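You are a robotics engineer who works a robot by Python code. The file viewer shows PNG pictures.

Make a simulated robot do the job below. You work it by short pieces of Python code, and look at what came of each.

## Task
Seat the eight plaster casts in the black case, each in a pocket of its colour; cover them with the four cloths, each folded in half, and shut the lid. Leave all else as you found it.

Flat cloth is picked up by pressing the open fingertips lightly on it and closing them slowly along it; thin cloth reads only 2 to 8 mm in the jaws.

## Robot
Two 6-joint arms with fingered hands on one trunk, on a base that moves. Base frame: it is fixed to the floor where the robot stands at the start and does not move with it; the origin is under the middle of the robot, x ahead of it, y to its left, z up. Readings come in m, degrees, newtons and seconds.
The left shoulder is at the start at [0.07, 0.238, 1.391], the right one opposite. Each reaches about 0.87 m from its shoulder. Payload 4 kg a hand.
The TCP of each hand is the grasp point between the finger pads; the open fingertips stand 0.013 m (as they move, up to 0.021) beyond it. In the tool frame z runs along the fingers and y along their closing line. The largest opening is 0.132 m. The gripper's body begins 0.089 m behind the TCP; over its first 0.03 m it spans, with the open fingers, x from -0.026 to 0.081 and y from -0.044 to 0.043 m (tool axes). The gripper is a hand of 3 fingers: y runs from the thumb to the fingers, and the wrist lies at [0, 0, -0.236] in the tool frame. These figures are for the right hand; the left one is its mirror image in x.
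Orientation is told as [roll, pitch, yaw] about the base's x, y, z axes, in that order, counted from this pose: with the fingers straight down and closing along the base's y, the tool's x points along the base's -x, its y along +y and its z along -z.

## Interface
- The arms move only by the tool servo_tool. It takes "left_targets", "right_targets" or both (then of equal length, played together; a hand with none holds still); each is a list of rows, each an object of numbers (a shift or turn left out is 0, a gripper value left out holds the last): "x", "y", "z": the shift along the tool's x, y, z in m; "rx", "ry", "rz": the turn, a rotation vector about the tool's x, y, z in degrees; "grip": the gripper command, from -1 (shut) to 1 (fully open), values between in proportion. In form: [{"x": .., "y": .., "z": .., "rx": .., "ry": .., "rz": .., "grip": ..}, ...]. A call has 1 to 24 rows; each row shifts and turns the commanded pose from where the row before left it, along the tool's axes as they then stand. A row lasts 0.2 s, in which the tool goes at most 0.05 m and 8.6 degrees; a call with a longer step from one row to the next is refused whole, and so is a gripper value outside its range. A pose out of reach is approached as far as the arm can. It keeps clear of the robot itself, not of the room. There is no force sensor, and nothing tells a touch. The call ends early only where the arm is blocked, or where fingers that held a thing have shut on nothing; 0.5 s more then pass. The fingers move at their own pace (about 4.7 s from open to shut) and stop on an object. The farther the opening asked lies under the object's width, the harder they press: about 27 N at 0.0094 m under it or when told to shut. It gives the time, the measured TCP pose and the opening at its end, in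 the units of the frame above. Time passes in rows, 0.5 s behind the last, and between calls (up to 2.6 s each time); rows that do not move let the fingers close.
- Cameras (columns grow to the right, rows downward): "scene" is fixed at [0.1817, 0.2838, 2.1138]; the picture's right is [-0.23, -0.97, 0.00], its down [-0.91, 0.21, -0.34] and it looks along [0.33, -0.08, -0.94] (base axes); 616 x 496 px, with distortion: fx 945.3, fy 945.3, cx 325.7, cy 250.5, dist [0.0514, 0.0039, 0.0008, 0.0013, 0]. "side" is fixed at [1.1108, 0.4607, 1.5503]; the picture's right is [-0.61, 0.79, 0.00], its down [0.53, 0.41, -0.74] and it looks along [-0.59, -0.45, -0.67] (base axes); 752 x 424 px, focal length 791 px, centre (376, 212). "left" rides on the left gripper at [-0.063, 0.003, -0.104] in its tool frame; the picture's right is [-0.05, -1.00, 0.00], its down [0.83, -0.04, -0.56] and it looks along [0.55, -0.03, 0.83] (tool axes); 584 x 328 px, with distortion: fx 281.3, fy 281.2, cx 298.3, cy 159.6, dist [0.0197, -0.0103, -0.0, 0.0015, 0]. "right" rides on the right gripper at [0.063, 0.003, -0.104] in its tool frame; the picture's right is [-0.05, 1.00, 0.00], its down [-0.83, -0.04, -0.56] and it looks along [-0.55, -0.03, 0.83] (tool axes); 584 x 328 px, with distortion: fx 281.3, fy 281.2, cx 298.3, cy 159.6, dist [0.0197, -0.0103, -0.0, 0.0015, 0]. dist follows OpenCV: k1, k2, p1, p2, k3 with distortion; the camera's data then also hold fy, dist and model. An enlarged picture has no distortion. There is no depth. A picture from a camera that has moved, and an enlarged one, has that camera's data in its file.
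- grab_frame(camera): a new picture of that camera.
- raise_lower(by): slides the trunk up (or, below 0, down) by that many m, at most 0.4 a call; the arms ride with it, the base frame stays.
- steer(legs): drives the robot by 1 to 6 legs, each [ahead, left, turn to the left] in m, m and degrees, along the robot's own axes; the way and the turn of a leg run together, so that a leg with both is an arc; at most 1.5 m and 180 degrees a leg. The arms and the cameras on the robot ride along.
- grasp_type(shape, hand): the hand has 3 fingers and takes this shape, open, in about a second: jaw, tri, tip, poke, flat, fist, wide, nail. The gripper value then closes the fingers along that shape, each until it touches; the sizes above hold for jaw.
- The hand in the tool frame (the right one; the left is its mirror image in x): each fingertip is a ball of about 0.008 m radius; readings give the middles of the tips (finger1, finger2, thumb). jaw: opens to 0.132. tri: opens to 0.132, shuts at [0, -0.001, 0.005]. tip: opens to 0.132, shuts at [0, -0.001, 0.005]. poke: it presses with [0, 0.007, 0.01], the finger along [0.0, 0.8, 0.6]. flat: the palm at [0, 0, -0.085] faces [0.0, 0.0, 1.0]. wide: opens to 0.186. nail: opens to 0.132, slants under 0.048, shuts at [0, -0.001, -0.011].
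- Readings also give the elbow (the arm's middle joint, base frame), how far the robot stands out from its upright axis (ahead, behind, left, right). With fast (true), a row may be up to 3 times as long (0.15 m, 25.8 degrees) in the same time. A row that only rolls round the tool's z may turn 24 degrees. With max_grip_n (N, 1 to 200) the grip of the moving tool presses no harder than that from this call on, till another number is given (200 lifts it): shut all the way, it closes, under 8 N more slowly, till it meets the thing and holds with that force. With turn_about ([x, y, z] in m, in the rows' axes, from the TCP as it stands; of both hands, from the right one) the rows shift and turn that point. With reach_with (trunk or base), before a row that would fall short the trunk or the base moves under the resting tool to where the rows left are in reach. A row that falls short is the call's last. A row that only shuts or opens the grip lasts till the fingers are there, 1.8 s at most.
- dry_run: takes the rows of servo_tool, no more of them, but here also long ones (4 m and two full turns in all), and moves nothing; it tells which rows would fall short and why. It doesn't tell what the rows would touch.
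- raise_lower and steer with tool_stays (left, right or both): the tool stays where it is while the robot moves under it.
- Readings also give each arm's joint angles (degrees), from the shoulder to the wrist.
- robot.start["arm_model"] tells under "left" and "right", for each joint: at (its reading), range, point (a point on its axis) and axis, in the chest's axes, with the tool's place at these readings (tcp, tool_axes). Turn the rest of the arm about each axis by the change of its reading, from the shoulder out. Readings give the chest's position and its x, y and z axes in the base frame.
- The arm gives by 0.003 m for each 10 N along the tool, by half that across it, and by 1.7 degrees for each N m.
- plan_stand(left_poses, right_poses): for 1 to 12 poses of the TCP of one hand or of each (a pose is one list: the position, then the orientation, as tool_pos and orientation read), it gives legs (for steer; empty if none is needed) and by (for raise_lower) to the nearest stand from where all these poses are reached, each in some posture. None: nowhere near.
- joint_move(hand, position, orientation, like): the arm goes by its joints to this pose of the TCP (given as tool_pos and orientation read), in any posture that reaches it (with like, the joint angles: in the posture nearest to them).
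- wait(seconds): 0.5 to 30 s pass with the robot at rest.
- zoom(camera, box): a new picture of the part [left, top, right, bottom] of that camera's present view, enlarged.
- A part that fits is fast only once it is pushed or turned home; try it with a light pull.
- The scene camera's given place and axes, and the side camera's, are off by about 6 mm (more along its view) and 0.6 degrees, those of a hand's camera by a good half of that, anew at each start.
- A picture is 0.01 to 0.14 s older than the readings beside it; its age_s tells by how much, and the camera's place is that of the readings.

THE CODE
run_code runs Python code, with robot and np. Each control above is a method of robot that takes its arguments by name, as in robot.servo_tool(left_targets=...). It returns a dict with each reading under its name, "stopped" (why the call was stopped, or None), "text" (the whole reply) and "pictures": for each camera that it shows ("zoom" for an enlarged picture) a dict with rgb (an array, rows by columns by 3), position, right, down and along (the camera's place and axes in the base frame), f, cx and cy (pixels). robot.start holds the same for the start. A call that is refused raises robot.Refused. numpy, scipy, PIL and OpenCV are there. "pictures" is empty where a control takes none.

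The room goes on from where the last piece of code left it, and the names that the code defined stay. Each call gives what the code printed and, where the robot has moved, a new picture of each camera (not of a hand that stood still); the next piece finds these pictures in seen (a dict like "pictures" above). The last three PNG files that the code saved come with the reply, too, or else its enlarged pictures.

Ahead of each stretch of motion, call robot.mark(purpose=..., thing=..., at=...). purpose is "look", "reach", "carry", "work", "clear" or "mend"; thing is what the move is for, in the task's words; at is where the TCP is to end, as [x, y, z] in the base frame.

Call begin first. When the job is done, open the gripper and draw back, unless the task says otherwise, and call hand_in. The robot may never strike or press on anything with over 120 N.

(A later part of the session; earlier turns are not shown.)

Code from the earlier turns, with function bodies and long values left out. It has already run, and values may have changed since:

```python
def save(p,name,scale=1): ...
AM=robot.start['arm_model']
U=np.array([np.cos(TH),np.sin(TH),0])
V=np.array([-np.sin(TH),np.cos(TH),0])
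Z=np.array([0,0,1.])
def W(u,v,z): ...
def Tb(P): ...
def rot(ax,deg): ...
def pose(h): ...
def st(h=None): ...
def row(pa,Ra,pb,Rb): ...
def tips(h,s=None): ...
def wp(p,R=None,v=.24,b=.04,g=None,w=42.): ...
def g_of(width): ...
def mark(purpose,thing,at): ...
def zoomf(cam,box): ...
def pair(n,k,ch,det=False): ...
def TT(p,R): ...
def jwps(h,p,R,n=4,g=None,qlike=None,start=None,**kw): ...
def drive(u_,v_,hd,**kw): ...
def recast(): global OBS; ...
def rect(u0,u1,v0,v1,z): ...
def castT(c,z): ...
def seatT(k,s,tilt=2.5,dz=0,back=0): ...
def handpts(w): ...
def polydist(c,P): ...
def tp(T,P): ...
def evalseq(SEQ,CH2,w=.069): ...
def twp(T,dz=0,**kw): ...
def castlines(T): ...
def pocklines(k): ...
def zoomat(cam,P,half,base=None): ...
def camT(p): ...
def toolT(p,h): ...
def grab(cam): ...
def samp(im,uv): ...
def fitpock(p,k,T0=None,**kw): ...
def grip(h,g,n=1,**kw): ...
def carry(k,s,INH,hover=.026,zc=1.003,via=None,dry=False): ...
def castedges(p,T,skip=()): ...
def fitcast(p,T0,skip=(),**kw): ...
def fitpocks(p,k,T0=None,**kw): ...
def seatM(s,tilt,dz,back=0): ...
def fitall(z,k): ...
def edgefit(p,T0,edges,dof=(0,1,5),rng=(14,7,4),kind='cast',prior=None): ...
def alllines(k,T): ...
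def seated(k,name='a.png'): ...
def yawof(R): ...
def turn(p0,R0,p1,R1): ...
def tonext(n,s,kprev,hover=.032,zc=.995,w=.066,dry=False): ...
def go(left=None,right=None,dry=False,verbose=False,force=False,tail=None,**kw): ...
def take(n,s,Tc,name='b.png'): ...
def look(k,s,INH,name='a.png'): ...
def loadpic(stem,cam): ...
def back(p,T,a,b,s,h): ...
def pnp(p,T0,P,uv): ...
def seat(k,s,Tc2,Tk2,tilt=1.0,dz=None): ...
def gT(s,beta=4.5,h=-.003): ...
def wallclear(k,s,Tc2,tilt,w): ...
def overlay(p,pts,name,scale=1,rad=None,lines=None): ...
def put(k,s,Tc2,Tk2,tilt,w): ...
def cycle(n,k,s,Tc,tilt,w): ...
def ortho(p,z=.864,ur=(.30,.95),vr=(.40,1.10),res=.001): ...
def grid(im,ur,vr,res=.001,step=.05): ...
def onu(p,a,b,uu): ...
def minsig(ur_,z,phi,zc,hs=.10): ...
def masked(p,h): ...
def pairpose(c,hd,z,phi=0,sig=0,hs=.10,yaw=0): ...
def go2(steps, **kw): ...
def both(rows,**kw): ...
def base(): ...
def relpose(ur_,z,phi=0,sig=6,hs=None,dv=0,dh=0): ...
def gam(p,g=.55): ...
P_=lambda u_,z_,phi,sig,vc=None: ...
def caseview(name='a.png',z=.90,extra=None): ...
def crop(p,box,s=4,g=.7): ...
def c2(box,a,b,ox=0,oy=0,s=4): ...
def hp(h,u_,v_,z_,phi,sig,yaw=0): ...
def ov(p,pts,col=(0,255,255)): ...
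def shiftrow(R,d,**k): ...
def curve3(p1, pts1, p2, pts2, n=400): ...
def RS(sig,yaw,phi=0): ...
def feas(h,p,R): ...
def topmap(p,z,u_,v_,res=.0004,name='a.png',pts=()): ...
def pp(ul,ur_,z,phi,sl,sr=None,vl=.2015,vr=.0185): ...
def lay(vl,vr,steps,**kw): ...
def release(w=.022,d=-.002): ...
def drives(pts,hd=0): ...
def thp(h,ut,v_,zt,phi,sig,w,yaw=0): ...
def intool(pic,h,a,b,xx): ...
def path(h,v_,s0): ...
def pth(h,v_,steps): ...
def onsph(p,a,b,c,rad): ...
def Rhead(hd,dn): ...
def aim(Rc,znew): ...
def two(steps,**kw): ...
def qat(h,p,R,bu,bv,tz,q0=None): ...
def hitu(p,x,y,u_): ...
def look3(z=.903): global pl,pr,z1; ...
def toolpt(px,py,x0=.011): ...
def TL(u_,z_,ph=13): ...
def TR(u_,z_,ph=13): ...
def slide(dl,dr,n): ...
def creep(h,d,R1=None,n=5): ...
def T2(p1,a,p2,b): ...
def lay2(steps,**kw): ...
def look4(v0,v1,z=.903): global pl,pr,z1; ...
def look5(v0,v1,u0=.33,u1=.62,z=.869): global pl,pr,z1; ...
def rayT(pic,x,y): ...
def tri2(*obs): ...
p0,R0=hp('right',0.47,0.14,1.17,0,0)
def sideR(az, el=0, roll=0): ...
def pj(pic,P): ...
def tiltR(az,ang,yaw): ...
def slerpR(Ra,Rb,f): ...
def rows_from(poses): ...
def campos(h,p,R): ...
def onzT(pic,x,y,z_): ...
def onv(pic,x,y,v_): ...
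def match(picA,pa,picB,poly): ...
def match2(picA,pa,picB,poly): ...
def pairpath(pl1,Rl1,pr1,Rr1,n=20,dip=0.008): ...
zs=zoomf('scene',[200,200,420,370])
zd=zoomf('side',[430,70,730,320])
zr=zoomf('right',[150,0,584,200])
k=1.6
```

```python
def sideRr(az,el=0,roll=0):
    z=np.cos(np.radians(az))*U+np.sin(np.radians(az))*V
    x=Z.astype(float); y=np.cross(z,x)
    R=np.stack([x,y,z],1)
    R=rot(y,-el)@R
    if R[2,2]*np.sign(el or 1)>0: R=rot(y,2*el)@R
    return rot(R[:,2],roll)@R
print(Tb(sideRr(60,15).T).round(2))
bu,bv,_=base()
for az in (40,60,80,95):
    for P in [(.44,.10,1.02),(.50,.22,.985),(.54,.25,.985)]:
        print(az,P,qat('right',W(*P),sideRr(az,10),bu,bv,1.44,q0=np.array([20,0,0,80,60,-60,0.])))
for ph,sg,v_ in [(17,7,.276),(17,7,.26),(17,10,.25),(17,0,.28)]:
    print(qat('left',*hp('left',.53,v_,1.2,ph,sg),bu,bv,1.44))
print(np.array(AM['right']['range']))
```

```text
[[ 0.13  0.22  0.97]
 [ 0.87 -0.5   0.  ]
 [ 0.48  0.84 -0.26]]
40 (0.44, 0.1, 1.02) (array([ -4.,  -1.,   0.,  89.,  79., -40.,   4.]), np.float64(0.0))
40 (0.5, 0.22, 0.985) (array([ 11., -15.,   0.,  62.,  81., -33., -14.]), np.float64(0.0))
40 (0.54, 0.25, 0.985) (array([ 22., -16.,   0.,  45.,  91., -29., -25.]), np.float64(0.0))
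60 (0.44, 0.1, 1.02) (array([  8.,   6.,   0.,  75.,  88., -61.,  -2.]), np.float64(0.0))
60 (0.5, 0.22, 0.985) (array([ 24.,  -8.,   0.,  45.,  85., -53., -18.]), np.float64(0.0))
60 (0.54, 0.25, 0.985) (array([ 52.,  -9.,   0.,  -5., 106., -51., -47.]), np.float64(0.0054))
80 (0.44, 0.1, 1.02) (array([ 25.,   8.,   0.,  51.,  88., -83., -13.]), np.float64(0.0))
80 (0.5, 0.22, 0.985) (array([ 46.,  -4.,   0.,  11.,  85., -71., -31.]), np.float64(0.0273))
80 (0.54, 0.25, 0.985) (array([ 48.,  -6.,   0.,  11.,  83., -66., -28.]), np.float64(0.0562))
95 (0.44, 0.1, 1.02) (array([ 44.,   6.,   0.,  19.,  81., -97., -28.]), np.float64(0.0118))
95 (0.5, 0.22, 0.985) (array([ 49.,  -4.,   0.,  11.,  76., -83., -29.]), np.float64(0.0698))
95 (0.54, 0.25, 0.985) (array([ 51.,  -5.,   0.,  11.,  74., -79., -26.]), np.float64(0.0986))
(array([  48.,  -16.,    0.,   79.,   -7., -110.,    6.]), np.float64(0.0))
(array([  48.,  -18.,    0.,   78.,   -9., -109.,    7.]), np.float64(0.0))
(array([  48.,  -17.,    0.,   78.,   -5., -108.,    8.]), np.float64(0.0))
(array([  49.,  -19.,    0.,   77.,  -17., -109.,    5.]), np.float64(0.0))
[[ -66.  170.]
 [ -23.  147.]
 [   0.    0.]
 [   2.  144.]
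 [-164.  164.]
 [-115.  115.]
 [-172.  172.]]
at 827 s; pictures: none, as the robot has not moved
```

```python
for tz in (1.44,1.34):
    for ph,sg,u_,v_ in [(35,10,.545,.275),(35,10,.555,.275),(40,10,.555,.275)]:
        print(tz,qat('left',*hp('left',u_,v_,1.19,ph,sg),bu,bv,tz))
    for az in (30,45,60):
        for P in [(.44,.13,1.01),(.52,.24,.98)]:
            print(tz,az,P,qat('right',W(*P),sideRr(az,10),bu,bv,tz,q0=np.array([20,0,0,80,60,-60,0.])))
pr0,Rr0=pose('right')
L=[wp(*hp('left',.55,.275,1.19,35,10),v=.1,w=20)]
Rr=[wp(W(.545,.115,1.14),Rr0,v=.03,g=g_of(.06),b=.005),wp(W(.51,.08,1.125),rot(Z,-25)@Rr0,v=.12),wp(W(.44,.12,1.02),sideRr(45,12),v=.2)]
go(left=L,right=Rr,dry=True,verbose=True)
```

```text
1.44 (array([ 35., -17.,   0.,  93.,  -8., -93.,   0.]), np.float64(0.0))
1.44 (array([ 37., -17.,   0.,  90.,  -7., -92.,   1.]), np.float64(0.0))
1.44 (array([ 33., -18.,   0.,  94.,  -8., -87.,  -1.]), np.float64(0.0))
1.44 30 (0.44, 0.13, 1.01) (array([ -8., -11.,   0.,  89.,  73., -30.,   1.]), np.float64(0.0))
1.44 30 (0.52, 0.24, 0.98) (array([ 13., -20.,   0.,  55.,  95., -20., -31.]), np.float64(0.0))
1.44 45 (0.44, 0.13, 1.01) (array([ -1.,  -3.,   0.,  84.,  79., -45.,   0.]), np.float64(0.0))
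1.44 45 (0.52, 0.24, 0.98) (array([ 20., -14.,   0.,  49.,  87., -36., -21.]), np.float64(0.0))
1.44 60 (0.44, 0.13, 1.01) (array([  8.,   2.,   0.,  73.,  85., -60.,  -4.]), np.float64(0.0))
1.44 60 (0.52, 0.24, 0.98) (array([ 33.,  -9.,   0.,  29.,  91., -51., -27.]), np.float64(0.0))
1.34 (array([  47.,  -18.,    0.,   93.,   -8., -105.,    2.]), np.float64(0.0))
1.34 (array([  49.,  -17.,    0.,   91.,   -7., -104.,    3.]), np.float64(0.0))
1.34 (array([  45.,  -18.,    0.,   95.,   -9., -100.,    0.]), np.float64(0.0))
1.34 30 (0.44, 0.13, 1.01) (array([ -9., -16.,   0., 109.,  47., -40.,  27.]), np.float64(0.0))
1.34 30 (0.52, 0.24, 0.98) (array([  7., -27.,   0.,  80.,  45., -27.,  15.]), np.float64(0.0))
1.34 45 (0.44, 0.13, 1.01) (array([ -2.,  -5.,   0., 103.,  62., -51.,  23.]), np.float64(0.0))
1.34 45 (0.52, 0.24, 0.98) (array([ 13., -18.,   0.,  76.,  57., -42.,  11.]), np.float64(0.0))
1.34 60 (0.44, 0.13, 1.01) (array([  7.,   2.,   0.,  93.,  76., -63.,  17.]), np.float64(0.0))
1.34 60 (0.52, 0.24, 0.98) (array([ 23., -12.,   0.,  65.,  69., -56.,   4.]), np.float64(0.0))
[0.555 0.276 1.166] [  49.  -14.    0.   70.   -5. -102.    7.] 0.0 0.115
[0.555 0.276 1.167] [  48.  -14.    0.   71.   -5. -101.    6.] 0.0 0.117
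[0.555 0.276 1.168] [  48.  -14.    0.   72.   -5. -101.    6.] 0.0 0.121
[0.554 0.276 1.17 ] [  47.  -15.    0.   74.   -6. -101.    6.] 0.0 0.125
[0.554 0.276 1.171] [  46.  -15.    0.   75.   -6. -100.    5.] 0.0 0.129
[0.554 0.276 1.172] [  45.  -15.    0.   77.   -6. -100.    5.] 0.0 0.133
[0.553 0.276 1.173] [  45.  -15.    0.   78.   -6. -100.    5.] 0.0 0.137
[0.553 0.276 1.175] [ 44. -15.   0.  79.  -6. -99.   4.] 0.0 0.141
[0.553 0.275 1.176] [ 43. -15.   0.  80.  -6. -99.   4.] 0.0 0.145
[0.553 0.275 1.177] [ 42. -15.   0.  82.  -7. -98.   4.] 0.0 0.149
[0.552 0.275 1.179] [ 42. -16.   0.  83.  -7. -98.   3.] 0.0 0.152
[0.552 0.275 1.18 ] [ 41. -16.   0.  84.  -7. -97.   3.] 0.0 0.156
[0.552 0.275 1.181] [ 40. -16.   0.  85.  -7. -96.   3.] 0.0 0.16
[0.551 0.275 1.183] [ 40. -16.   0.  86.  -7. -96.   2.] 0.0 0.164
[0.551 0.275 1.184] [ 39. -16.   0.  87.  -7. -95.   2.] 0.0 0.168
[0.551 0.275 1.185] [ 38. -17.   0.  88.  -7. -95.   2.] 0.0 0.171
[0.551 0.275 1.187] [ 38. -17.   0.  89.  -7. -94.   1.] 0.0 0.175
[0.55  0.275 1.188] [ 37. -17.   0.  90.  -7. -93.   1.] 0.0 0.178
[0.55  0.275 1.189] [ 36. -17.   0.  91.  -7. -93.   1.] 0.0 0.181
[0.55  0.275 1.19 ] [ 36. -17.   0.  91.  -7. -93.   1.] 0.0 0.182
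[0.55  0.275 1.19 ] [ 36. -17.   0.  92.  -7. -92.   0.] 0.0 0.183
left 21 rows; ik err 0.0000 margin 6 q2min -17 q4min 70 |q6|min 92 step 1 shelf 0.115 end [ 36. -17.   0.  92.  -7. -92.   0.]
[0.552 0.109 1.141] [ 49. -14.   0.  64.  -0. -99. -69.] 0.0 0.106
[0.547 0.113 1.14 ] [ 48. -15.   0.  66.  -1. -99. -69.] 0.0 0.11
[0.542 0.112 1.139] [  47.  -16.    0.   68.   -2. -100.  -68.] 0.0 0.117
[0.534 0.104 1.135] [  44.  -16.    0.   72.   -5. -100.  -63.] 0.0 0.13
[0.523 0.093 1.13 ] [  41.  -17.    0.   78.   -8. -101.  -57.] 0.0 0.146
[0.512 0.086 1.124] [  38.  -16.    0.   81.   -8. -102.  -49.] 0.0 0.157
[0.505 0.084 1.116] [  36.  -15.    0.   83.   -3. -102.  -42.] 0.0 0.165
[0.499 0.086 1.109] [  34.  -13.    0.   85.    3. -101.  -35.] 0.0 0.171
[0.494 0.089 1.102] [  32.  -10.    0.   86.   11. -100.  -28.] 0.0 0.179
[0.489 0.092 1.094] [ 30.  -8.   0.  87.  18. -97. -22.] 0.0 0.19
[0.485 0.095 1.087] [ 27.  -6.   0.  88.  24. -94. -15.] 0.0 0.205
[0.48  0.097 1.079] [ 24.  -4.   0.  89.  31. -89. -10.] 0.0 0.223
[0.475 0.1   1.072] [ 21.  -2.   0.  90.  37. -85.  -5.] 0.0 0.243
[0.47  0.103 1.065] [ 17.  -1.   0.  91.  42. -79.  -1.] 0.0 0.266
[0.465 0.106 1.057] [ 14.   0.   0.  91.  47. -74.   3.] 0.0 0.292
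[0.46  0.109 1.05 ] [ 11.   1.   0.  91.  52. -68.   5.] 0.0 0.318
[0.455 0.111 1.042] [  7.   1.   0.  91.  57. -62.   7.] 0.0 0.346
[0.45  0.114 1.035] [  4.   0.   0.  90.  63. -56.   8.] 0.0 0.375
[0.445 0.117 1.028] [  1.  -1.   0.  89.  68. -51.   8.] 0.0 0.403
[0.441 0.119 1.022] [ -1.  -2.   0.  88.  73. -47.   7.] 0.0 0.424
[0.44 0.12 1.02] [ -1.  -2.   0.  87.  75. -46.   6.] 0.0 0.432
right 21 rows; ik err 0.0000 margin 6 q2min -17 q4min 64 |q6|min 46 step 7 shelf 0.106 end [ -1.  -2.   0.  87.  75. -46.   6.]
right hand would fall short: row 5, 6 (row 5: the arm would meet the robot's body; short by 0.005 m and 2.0 degrees; another posture of the arm reaches the last pose; with reach_with the robot looks for a place from which the rows are in reach)
left fingertips at the last pose, as now bent (base frame): [[0.515, 0.33, 1.188], [0.518, 0.354, 1.186], [0.508, 0.341, 1.181]]
right fingertips at the last pose, as now bent (base frame): [[0.428, 0.178, 1.03], [0.422, 0.176, 1.007], [0.419, 0.179, 1.019]]
at 830 s; pictures: scene, side
```

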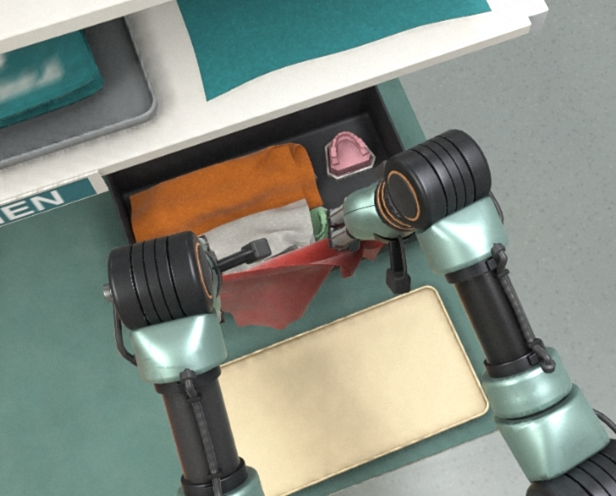

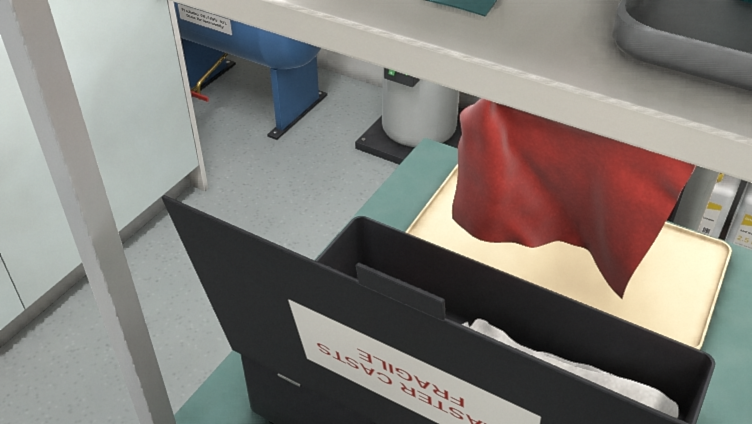

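```python
Rf=sideRr(45,12)
L=[wp(*hp('left',.55,.275,1.19,35,14),v=.1,w=20)]
Rr=[wp(W(.552,.109,1.139),slerpR(Rr0,Rf,.03),v=.008,g=g_of(.06),b=.003),wp(W(.505,.078,1.11),slerpR(Rr0,Rf,.35),v=.15),wp(W(.44,.12,1.02),Rf,v=.2)]
mark('mend','red cloth',W(.44,.12,1.02))
go(left=L,right=Rr)
st()
```

```text
left 21 rows; ik err 0.0000 margin 9 q2min -14 q4min 70 |q6|min 93 step 1 shelf 0.115 end [ 36. -14.   0.  92.  -1. -93.   1.]
right 21 rows; ik err 0.0000 margin 9 q2min -14 q4min 63 |q6|min 46 step 7 shelf 0.102 end [ -1.  -2.   0.  87.  75. -46.   6.]
left at [0.549  0.2749 1.1894] err mm [-1.  -0.1 -0.6] w 0.0 t 835.2
right at [0.4393 0.1193 1.0188] err mm [-0.7 -0.7 -1.2] w 0.0603 t 835.2
left T [0.549  0.2749 1.1894] ori [35.4, -11.5, -90.4] w 0.0 q [35.8, -14.9, 0.0, 92.3, -1.4, -93.1, 1.0]
right T [0.4393 0.1193 1.0188] ori [0.3, 78.0, -127.5] w 0.0603 q [-1.6, -1.8, 0.0, 87.7, 75.4, -45.6, 5.9]
t 835.2 base [-0.1503, 0.1702, 6.6] chest [-0.1468, 0.1681, 1.4416]
at 835 s; pictures: scene, right, left, side
```

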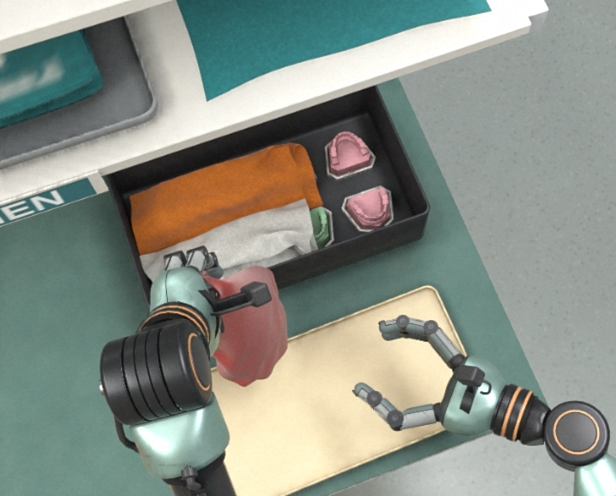

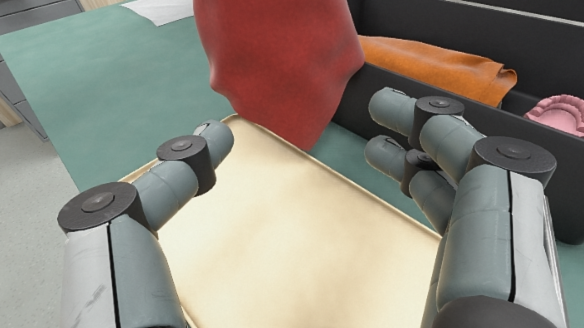

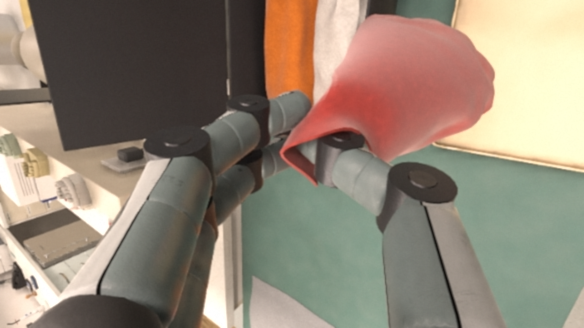

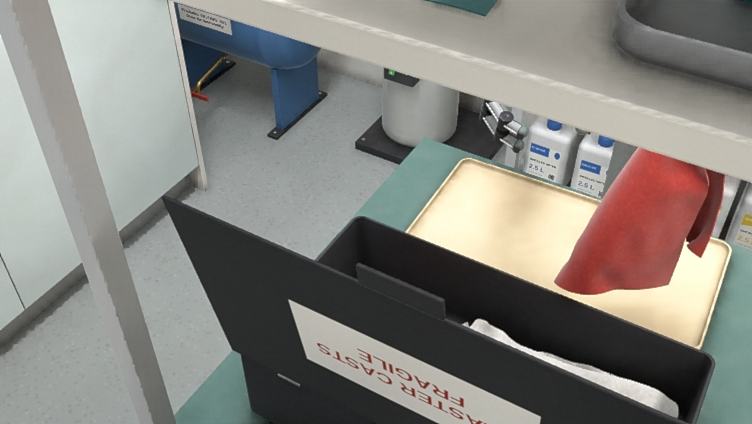

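```python
zs=zoomf('scene',[150,230,350,400]); zd=zoomf('side',[520,110,752,330]); zr=zoomf('right',[150,0,420,180])
save(gam(zs,.8),'a.png',1.5); save(gam(zd,.8),'b.png',1.5); save(gam(zr,.8),'c.png',1.5)
```

```text
at 839 s; pictures: a.png, b.png, c.png
```

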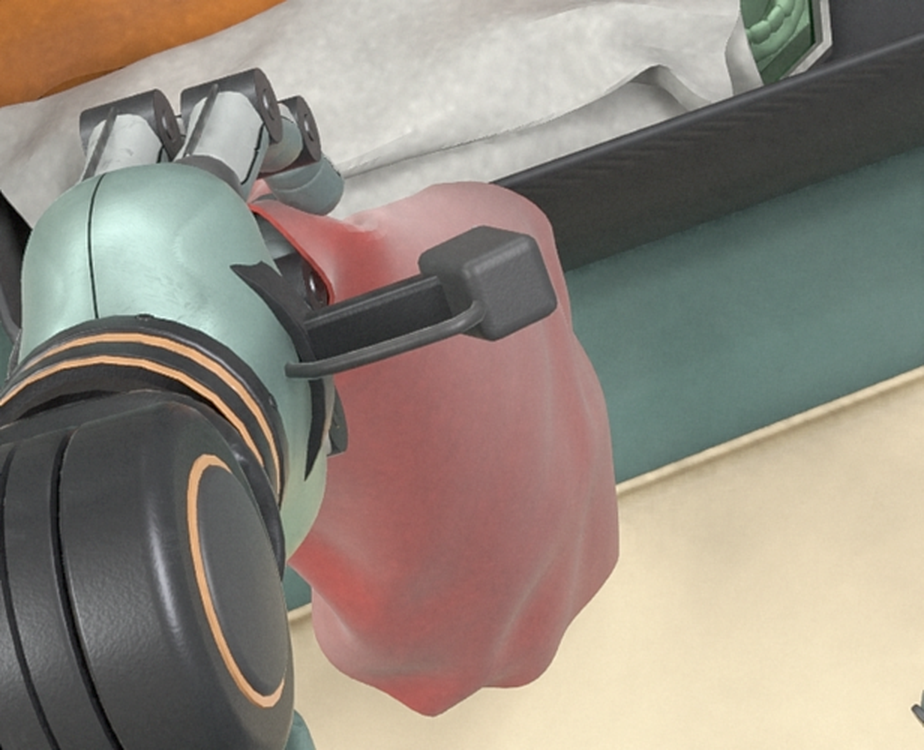

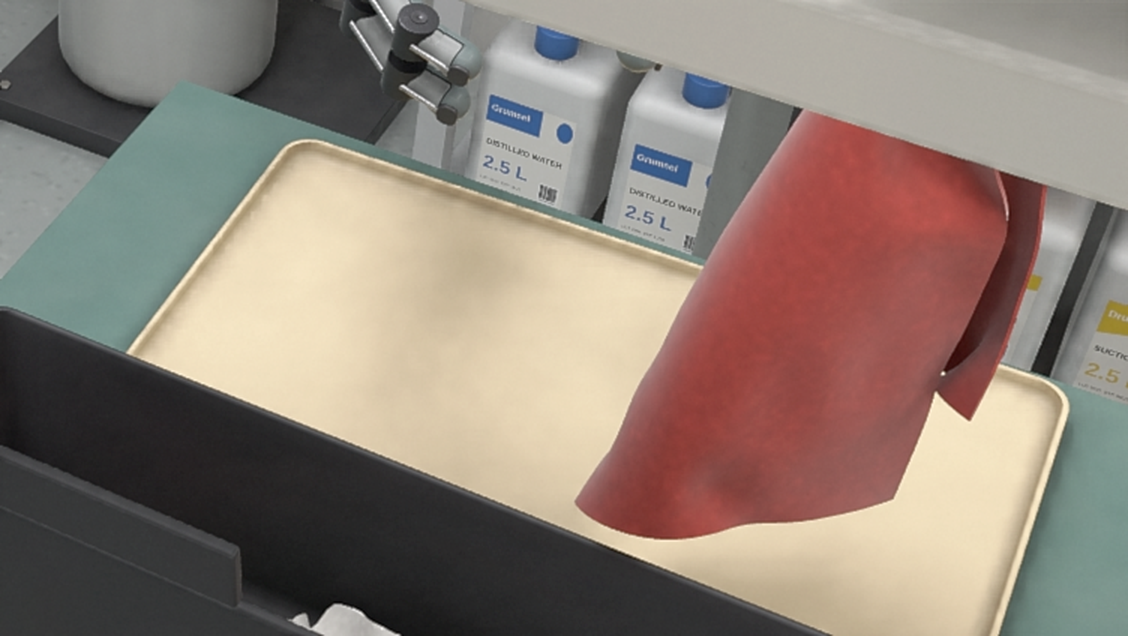

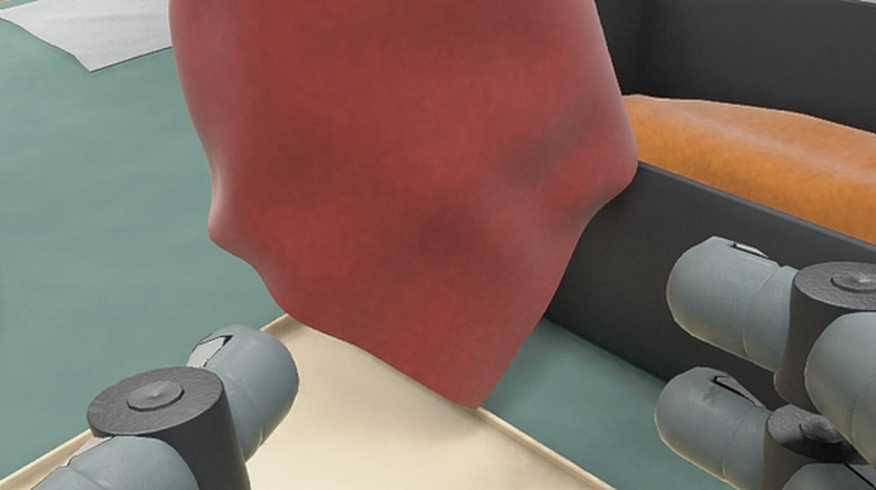

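```python
tp=hp('left',.52,.262,1.19,18,14,145)
mark('mend','red cloth',tp[0])
go(left=[wp(*tp,v=.1,w=40)])
st('left')
```

```text
left 21 rows; ik err 0.0000 margin 5 q2min -18 q4min 83 |q6|min 93 step 8 shelf 0.151 end [  44.  -14.    0.   83.    1. -108.  152.]
left hand would fall short: row 2, 3, 4, 5, 6, 7, 8, 9, 10, 11, 12, 13, 14, 15, 16, 17, 18, 19, 20 (row 2: the arm would meet the robot's body; short by 0.001 m and 6.0 degrees; another posture of the arm reaches the last pose; with reach_with the robot looks for a place from which the rows are in reach)
left fingertips at the last pose, as now bent (base frame): [[0.491, 0.335, 1.185], [0.476, 0.316, 1.183], [0.491, 0.321, 1.188]]
Traceback (most recent call last):
  File "code441", line 3, in <module>
    go(left=[wp(*tp,v=.1,w=40)])
    ~~^^^^^^^^^^^^^^^^^^^^^^^^^^
  File "code54", line 11, in go
    if 'fall short' in tx: print(tx);raise RuntimeError('dry run')
                                     ^^^^^^^^^^^^^^^^^^^^^^^^^^^^^
RuntimeError: dry run
at 839 s; pictures: scene, side
```

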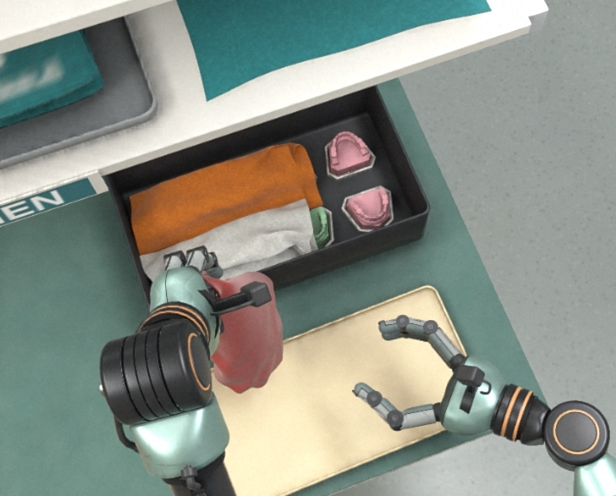

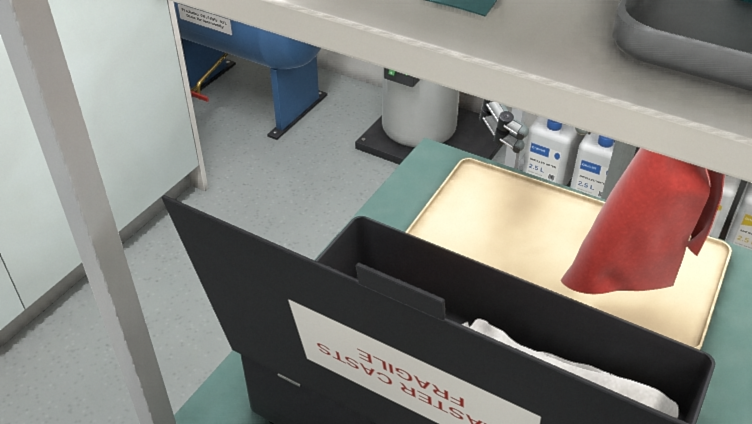

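```python
def hpw(h,a,b,n=6,**k):
    a=np.array(a,float);b=np.array(b,float)
    return [wp(*hp(h,*(a+(b-a)*i/n)),**k) for i in range(1,n+1)]
go(left=hpw('left',(.55,.275,1.19,35,14.5,0),(.52,.262,1.19,18,14.5,145),v=.1,w=40))
st('left')
```

```text
left 21 rows; ik err 0.0000 margin 7 q2min -14 q4min 83 |q6|min 93 step 8 shelf 0.151 end [  44.  -14.    0.   83.    2. -108.  152.]
left at [0.5208 0.2617 1.1908] err mm [ 0.8 -0.3  0.8] w 0.0 t 846.3
left T [0.5208 0.2617 1.1908] ori [-23.4, 0.9, 59.3] w 0.0 q [43.7, -14.5, 0.0, 84.1, 1.5, -108.3, 151.7]
t 846.3 base [-0.1503, 0.1702, 6.6] chest [-0.1466, 0.1681, 1.4416]
at 846 s; pictures: scene, left, side
```

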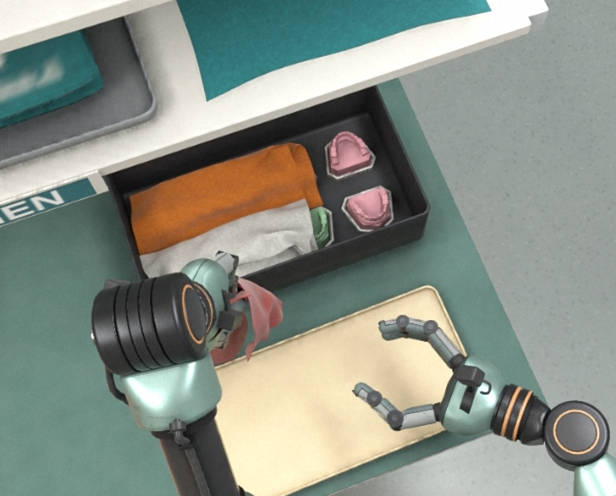

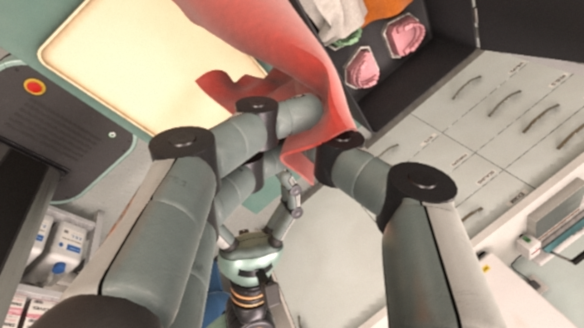

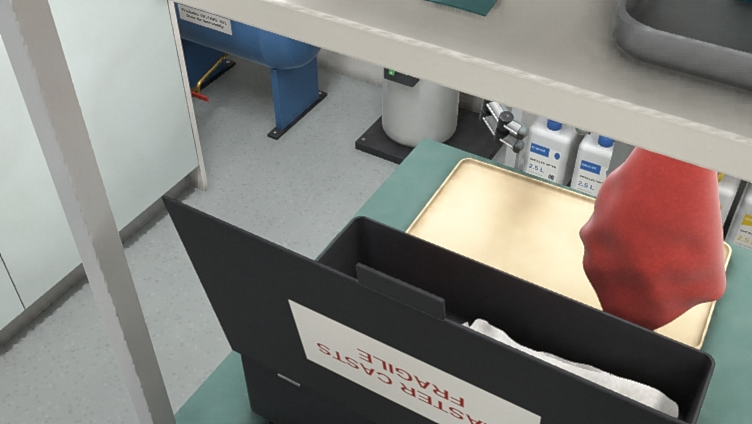

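```python
zs=zoomf('scene',[190,250,330,380]); zd=zoomf('side',[520,110,752,340]); zr=zoomf('right',[150,0,420,180])
save(gam(zs,.8),'a.png',1.5); save(gam(zd,.8),'b.png',1.5); save(gam(zr,.8),'c.png',1.5)
```

```text
at 850 s; pictures: a.png, b.png, c.png
```

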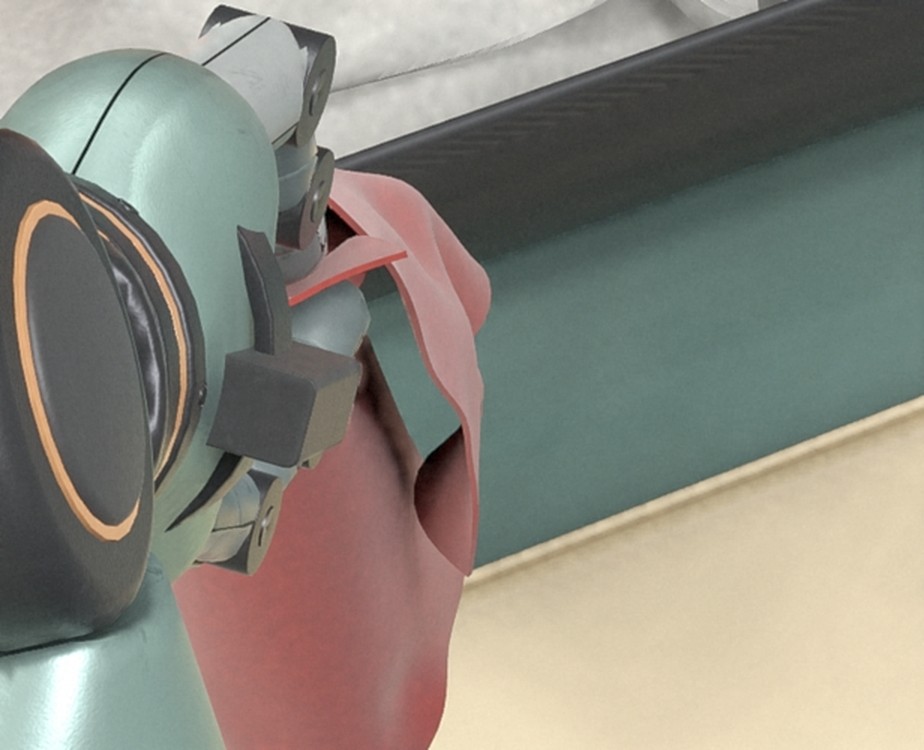

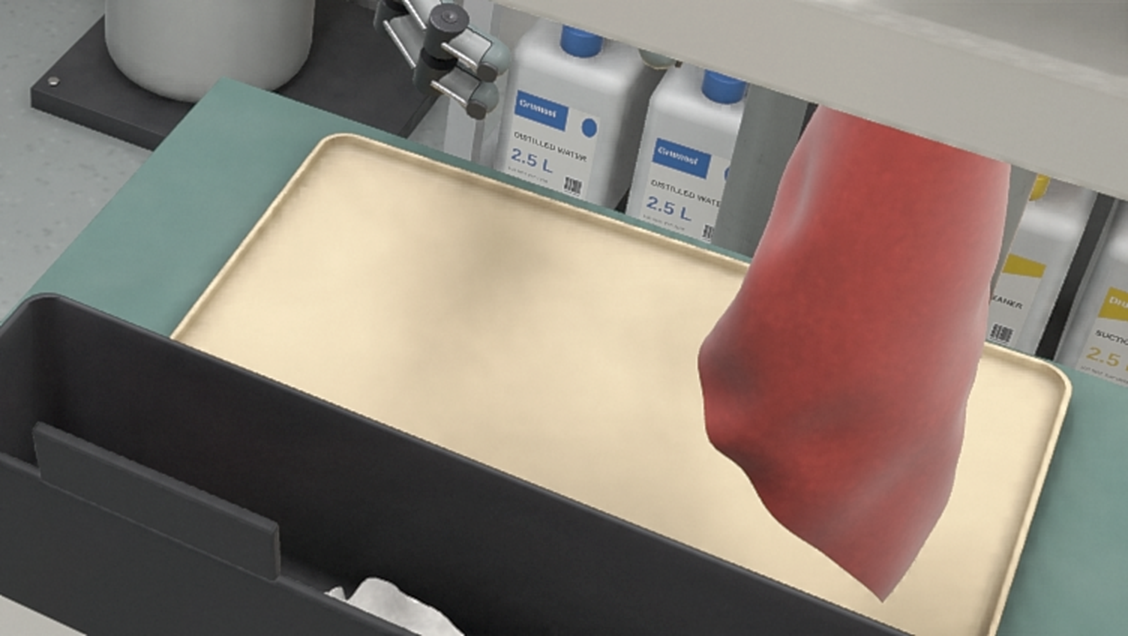

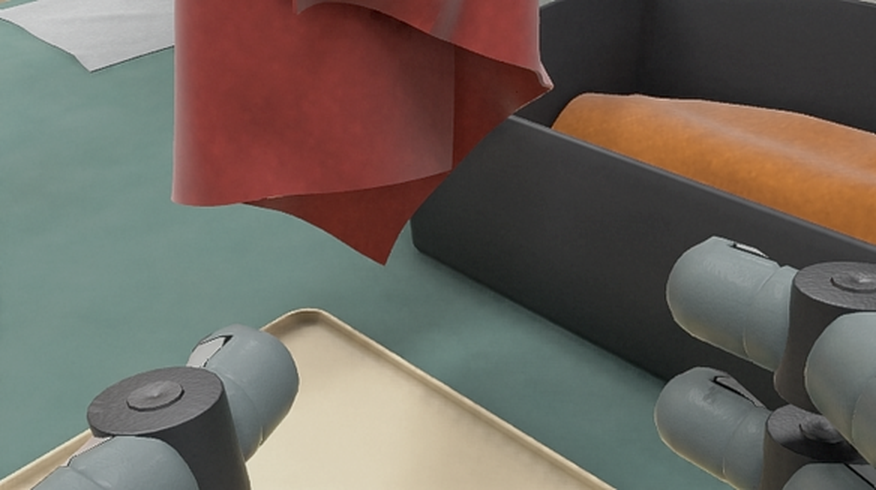

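```python
k=1.5
print('D',tri2((zs,470/k,574/k),(zr,297/k,13/k)))
poly=[(x/k,y/k) for x,y in [(297,13),(315,3),(350,3),(390,14),(435,36),(490,58),(540,72),(552,88)]]
for p in [(450,558),(420,520),(415,490),(435,455),(460,428)]:
    print(p,match2(zs,(p[0]/k,p[1]/k),zr,poly))
print('LB',match2(zr,(452/k,168/k),zs,[(x/k,y/k) for x,y in [(365,335),(415,450),(420,520)]]))
print('RB',tri2((zd,882/k,600/k),(zr,385/k,265/k)))
zl=zoomf('left',[170,0,370,200]); save(gam(zl,1),'a.png',1.6)
save(gam(grab('right'),.8),'b.png',1.8)
```

```text
D (array([0.4982, 0.2444, 1.0351]), [0.8, 0.8])
(450, 558) (array([0.5036, 0.2467, 1.0349]), [0.0, 0.0], array([207.,   4.]))
(420, 520) (array([0.5139, 0.2497, 1.0324]), [0.0, 0.0], array([224.,   2.]))
(415, 490) (array([0.5208, 0.2486, 1.0303]), [0.0, 0.0], array([239.,   4.]))
(435, 455) (array([0.5271, 0.2423, 1.0276]), [0.0, 0.0], array([260.,   9.]))
(460, 428) (array([0.5317, 0.2355, 1.0238]), [0.0, 0.0], array([279.,  19.]))
LB (array([0.5491, 0.2451, 0.9706]), [0.1, 0.1], array([273., 292.]))
RB (array([0.5533, 0.3043, 0.9036]), [2.5, 2.5])
at 853 s; pictures: a.png, b.png
```

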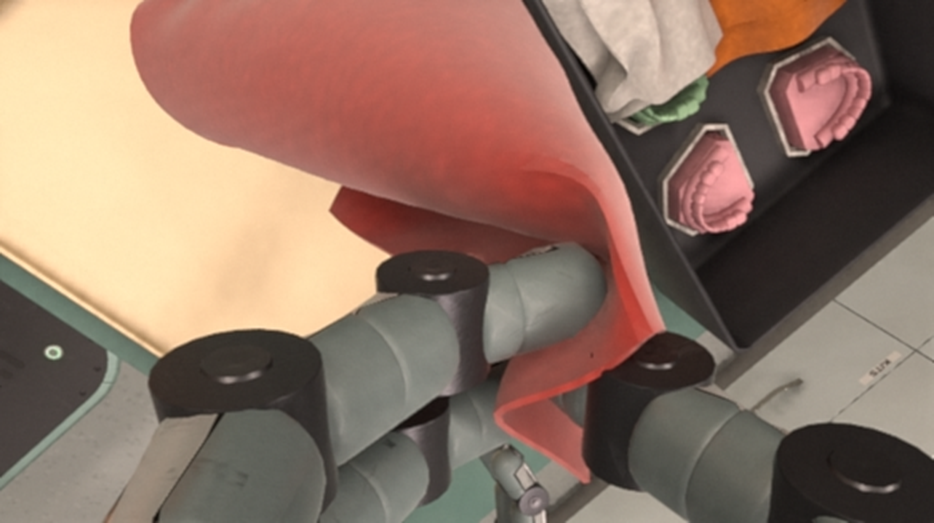

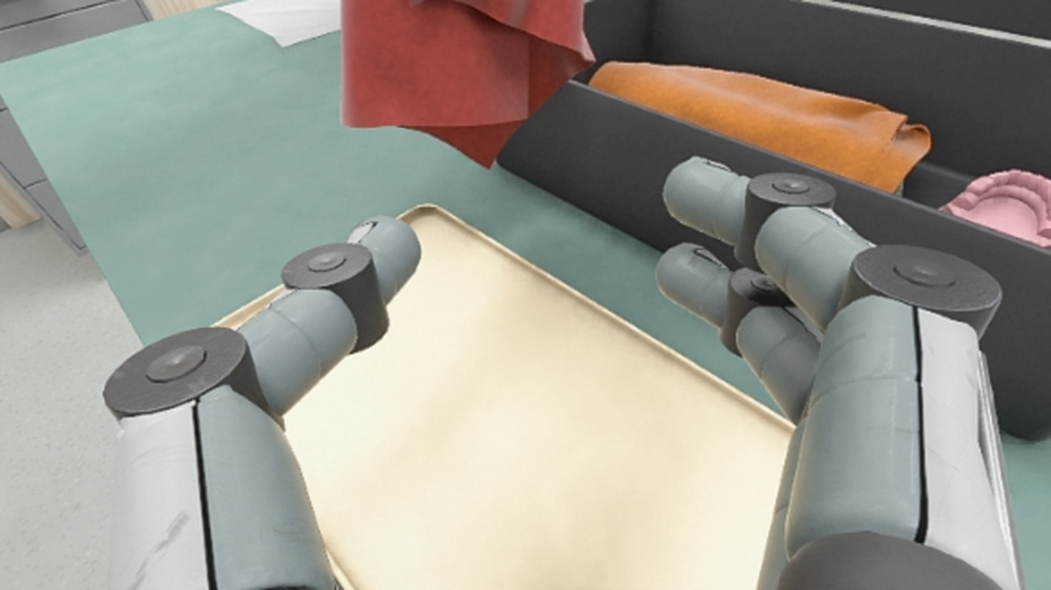

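```python
pl_,Rl_=pose('left')
print(Tb(Rl_.T).round(2))
print('cam',Tb(np.array(zl['position'])).round(3),pj(zs,np.array(zl['position']))*1.5)
print('tcp',pj(zs,pl_)*1.5,[ (pj(zs,t_)*1.5).round() for t_ in tips('left')])
print('wrist',pj(zs,pl_-0.236*Rl_[:,2])*1.5)
for nm,P in dict(outer=(0.4982,0.2444,1.0351),inner=(0.5491,0.2451,0.9706),RB=(0.5533,0.3043,0.9036)).items():
    print(nm,(pj(zl,W(*P))*1.6).round())
zs2=zoomf('scene',[80,200,340,410]); save(gam(zs2,.8),'a.png',1.6)
save(gam(grab('left'),1),'b.png',1.8)
```

```text
[[-0.61 -0.79  0.02]
 [-0.73  0.56 -0.4 ]
 [ 0.3  -0.26 -0.92]]
cam [0.524 0.341 1.287] [-280.1999  254.4064]
tcp [268.5343 278.7574] [array([210., 235.]), array([341., 323.]), array([287., 239.])]
wrist [-162.9875  433.0257]
outer [341. 219.]
inner [402.  78.]
RB [277. -81.]
at 856 s; pictures: a.png, b.png
```

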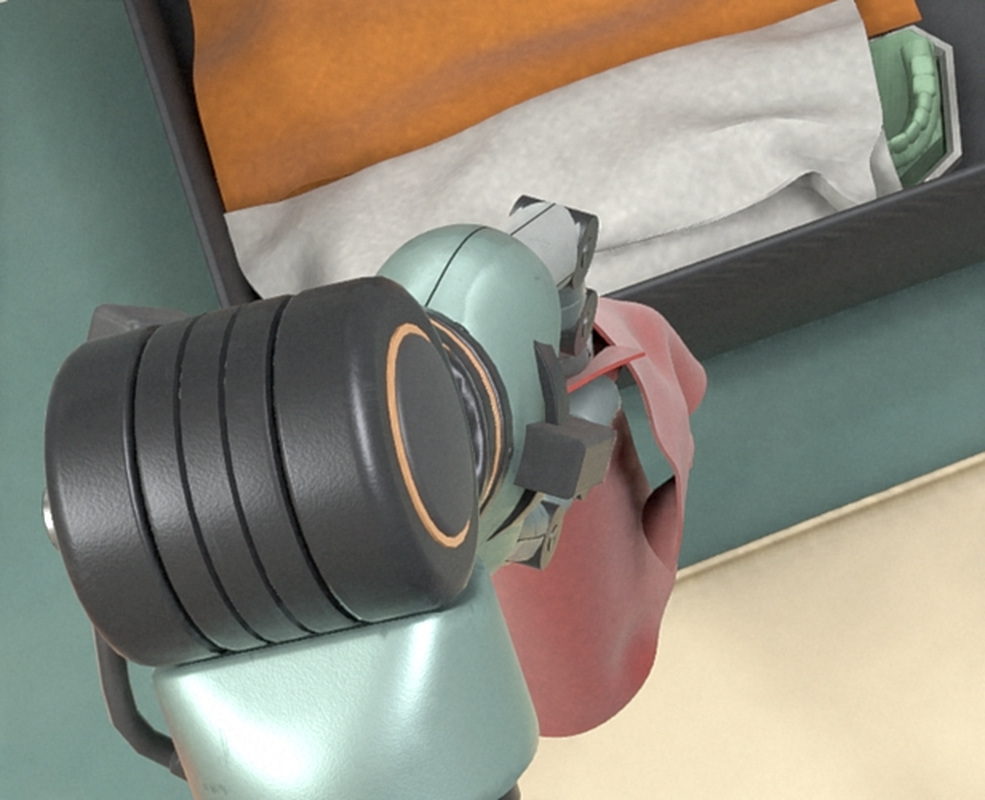

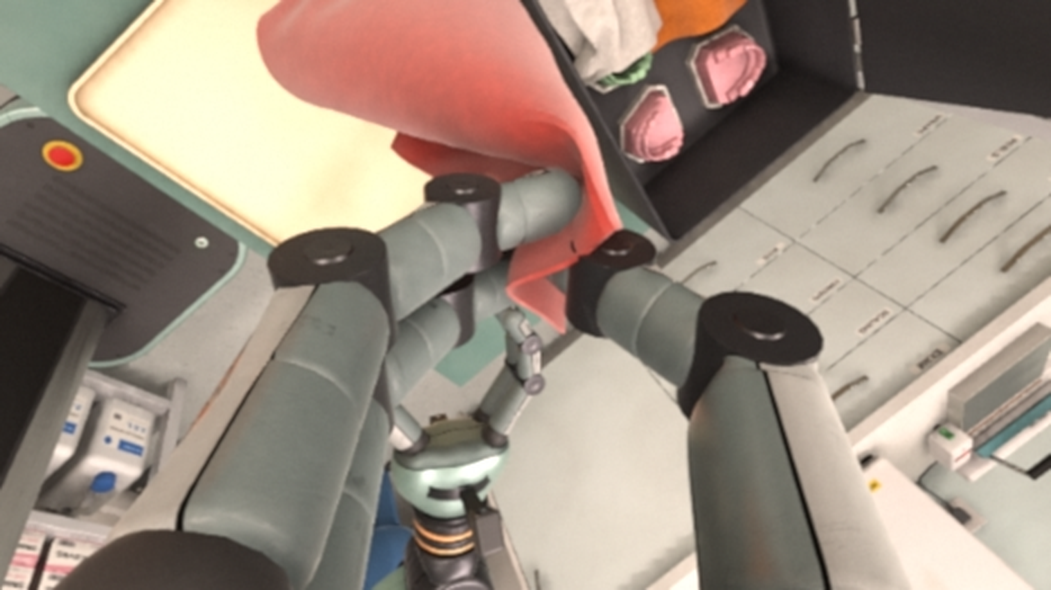

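```python
def feasR(P,az,el):
    p0,R0_=pose('right'); R=sideRr(az,el)
    tx=robot.dry_run(right_targets=[row(p0,R0_,W(*P),R)])['text']
    return ('fall short' not in tx), qat('right',W(*P),R,bu,bv,1.4416)[0][[0,1,3,4,5]]
for P in [(.52,.245,1.055),(.52,.215,1.055),(.52,.19,1.055),(.55,.215,1.055)]:
    for az in (25,35,45,55):
        print(P,az,feasR(P,az,0))
for v_,sg,yw in [(.232,22,162),(.21,28,162)]:
    print(qat('left',*hp('left',.52,v_,1.19,18,sg,yw),bu,bv,1.4416), feas('left',*hp('left',.52,v_,1.19,18,sg,yw))[0])
```

```text
(0.52, 0.245, 1.055) 25 (False, array([  9., -25.,  65., 107., -20.]))
(0.52, 0.245, 1.055) 35 (False, array([ 11., -20.,  64.,  94., -29.]))
(0.52, 0.245, 1.055) 45 (False, array([ 16., -16.,  60.,  91., -39.]))
(0.52, 0.245, 1.055) 55 (False, array([ 23., -12.,  51.,  92., -50.]))
(0.52, 0.215, 1.055) 25 (False, array([  7., -22.,  69., 102., -21.]))
(0.52, 0.215, 1.055) 35 (False, array([ 10., -17.,  67.,  93., -31.]))
(0.52, 0.215, 1.055) 45 (False, array([ 15., -12.,  62.,  91., -41.]))
(0.52, 0.215, 1.055) 55 (True, array([ 22.,  -9.,  54.,  93., -52.]))
(0.52, 0.19, 1.055) 25 (False, array([  6., -19.,  71., 100., -22.]))
(0.52, 0.19, 1.055) 35 (False, array([ 10., -14.,  69.,  93., -32.]))
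(0.52, 0.19, 1.055) 45 (True, array([ 15., -10.,  64.,  93., -42.]))
(0.52, 0.19, 1.055) 55 (True, array([ 22.,  -6.,  55.,  94., -53.]))
(0.55, 0.215, 1.055) 25 (False, array([ 14., -20.,  61., 110., -21.]))
(0.55, 0.215, 1.055) 35 (False, array([ 17., -16.,  58.,  99., -30.]))
(0.55, 0.215, 1.055) 45 (False, array([ 22., -11.,  52.,  97., -41.]))
(0.55, 0.215, 1.055) 55 (True, array([ 30.,  -8.,  41.,  98., -52.]))
(array([  44.,  -14.,    0.,   82.,   10., -105.,  171.]), np.float64(0.0)) True
(array([  43.,  -14.,    0.,   80.,   16., -103.,  172.]), np.float64(0.0)) True
at 861 s; pictures: scene, side
```

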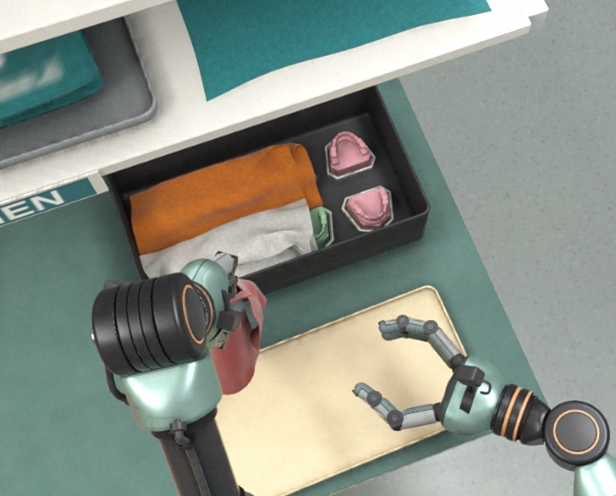

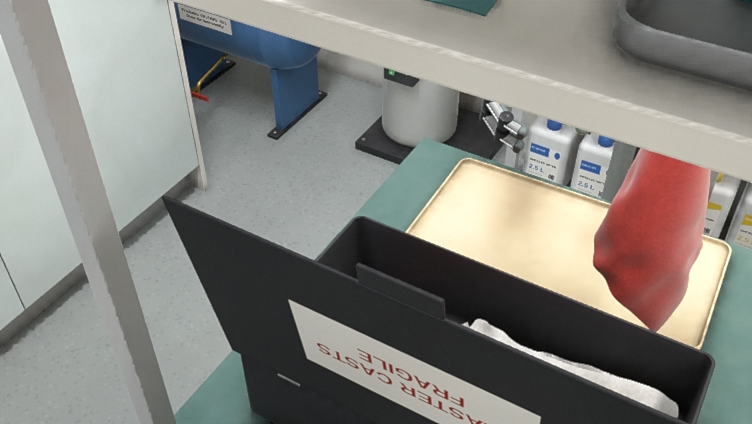

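```python
zs=zoomf('scene',[180,260,320,400]); zd=zoomf('side',[520,110,752,340]); zr=zoomf('right',[150,0,420,180])
save(gam(zs,.8),'a.png',1.5); save(gam(grab('left'),1),'b.png',1.5); save(gam(zr,.8),'c.png',1.5)
```

```text
at 865 s; pictures: a.png, b.png, c.png
```

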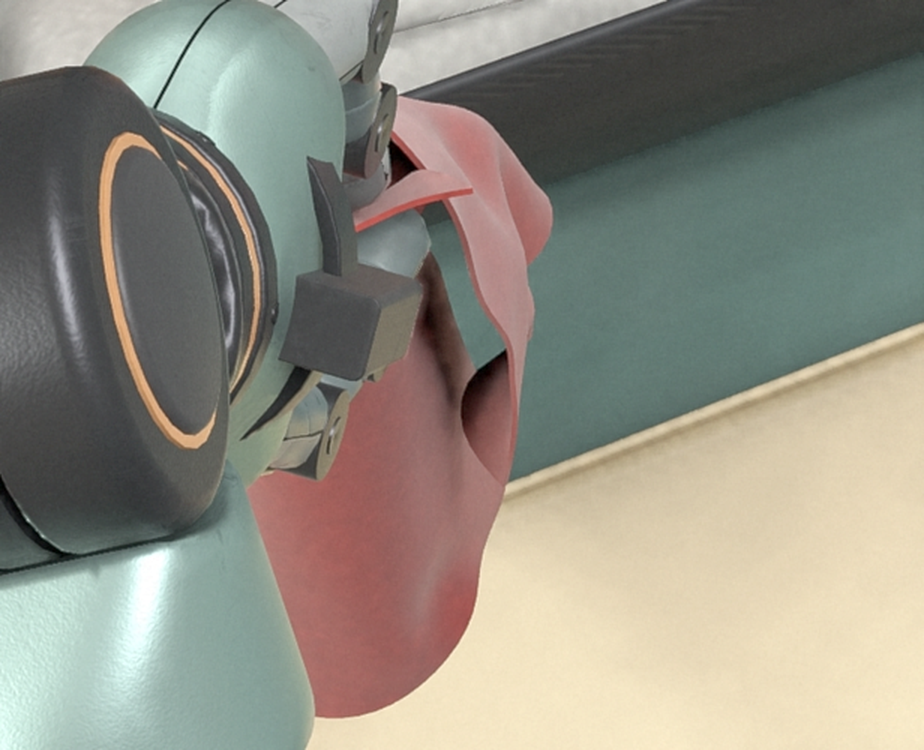

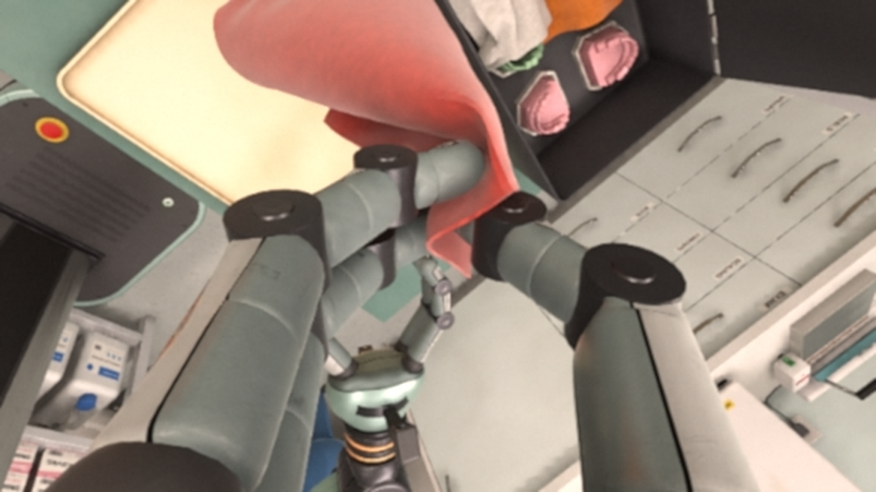

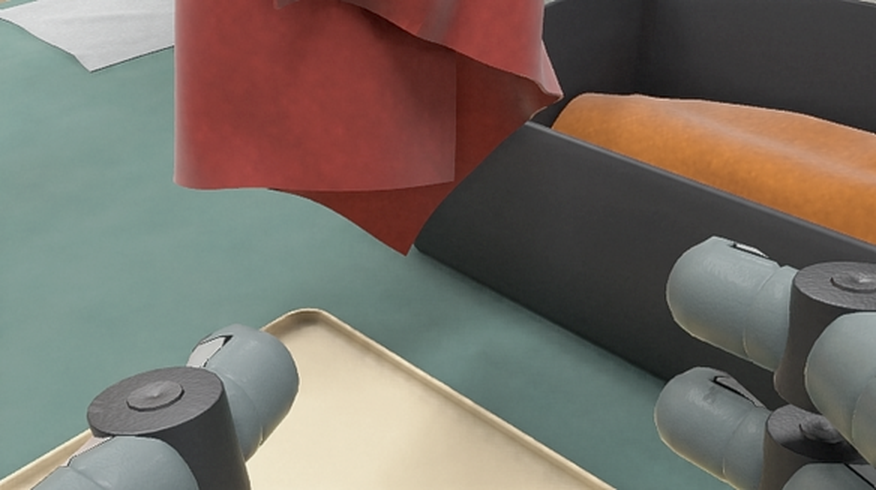

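```python
mark('mend','red cloth',W(.445,.095,1.04))
go(left=hpw('left',(.52,.262,1.19,18,14.5,145),(.525,.195,1.195,15,32,155),n=3,v=.03,w=10),right=[wp(W(.445,.095,1.04),sideRr(52,3),v=.05,g=g_of(.04))])
st()
```

```text
left 12 rows; ik err 0.0000 margin 5 q2min -14 q4min 75 |q6|min 102 step 2 shelf 0.127 end [  46.  -13.    0.   75.   21. -102.  167.]
right 12 rows; ik err 0.0000 margin 21 q2min -2 q4min 78 |q6|min 46 step 2 shelf 0.426 end [  4.   5.   0.  78.  97. -53.  -8.]
left at [0.5249 0.1953 1.1939] err mm [-0.1  0.3 -1.1] w 0.0 t 868.3
right at [0.4452 0.0946 1.041 ] err mm [ 0.2 -0.4  1. ] w 0.0389 t 868.3
left T [0.5249 0.1953 1.1939] ori [-28.4, 20.6, 62.5] w 0.0 q [46.1, -13.3, 0.0, 75.7, 20.5, -102.8, 167.2]
right T [0.4452 0.0946 1.041 ] ori [-3.5, 87.0, -124.5] w 0.0389 q [3.2, 4.9, 0.0, 79.4, 96.7, -53.1, -6.9]
t 868.3 base [-0.1503, 0.1702, 6.6] chest [-0.1464, 0.1679, 1.4416]
at 868 s; pictures: scene, right, left, side
```

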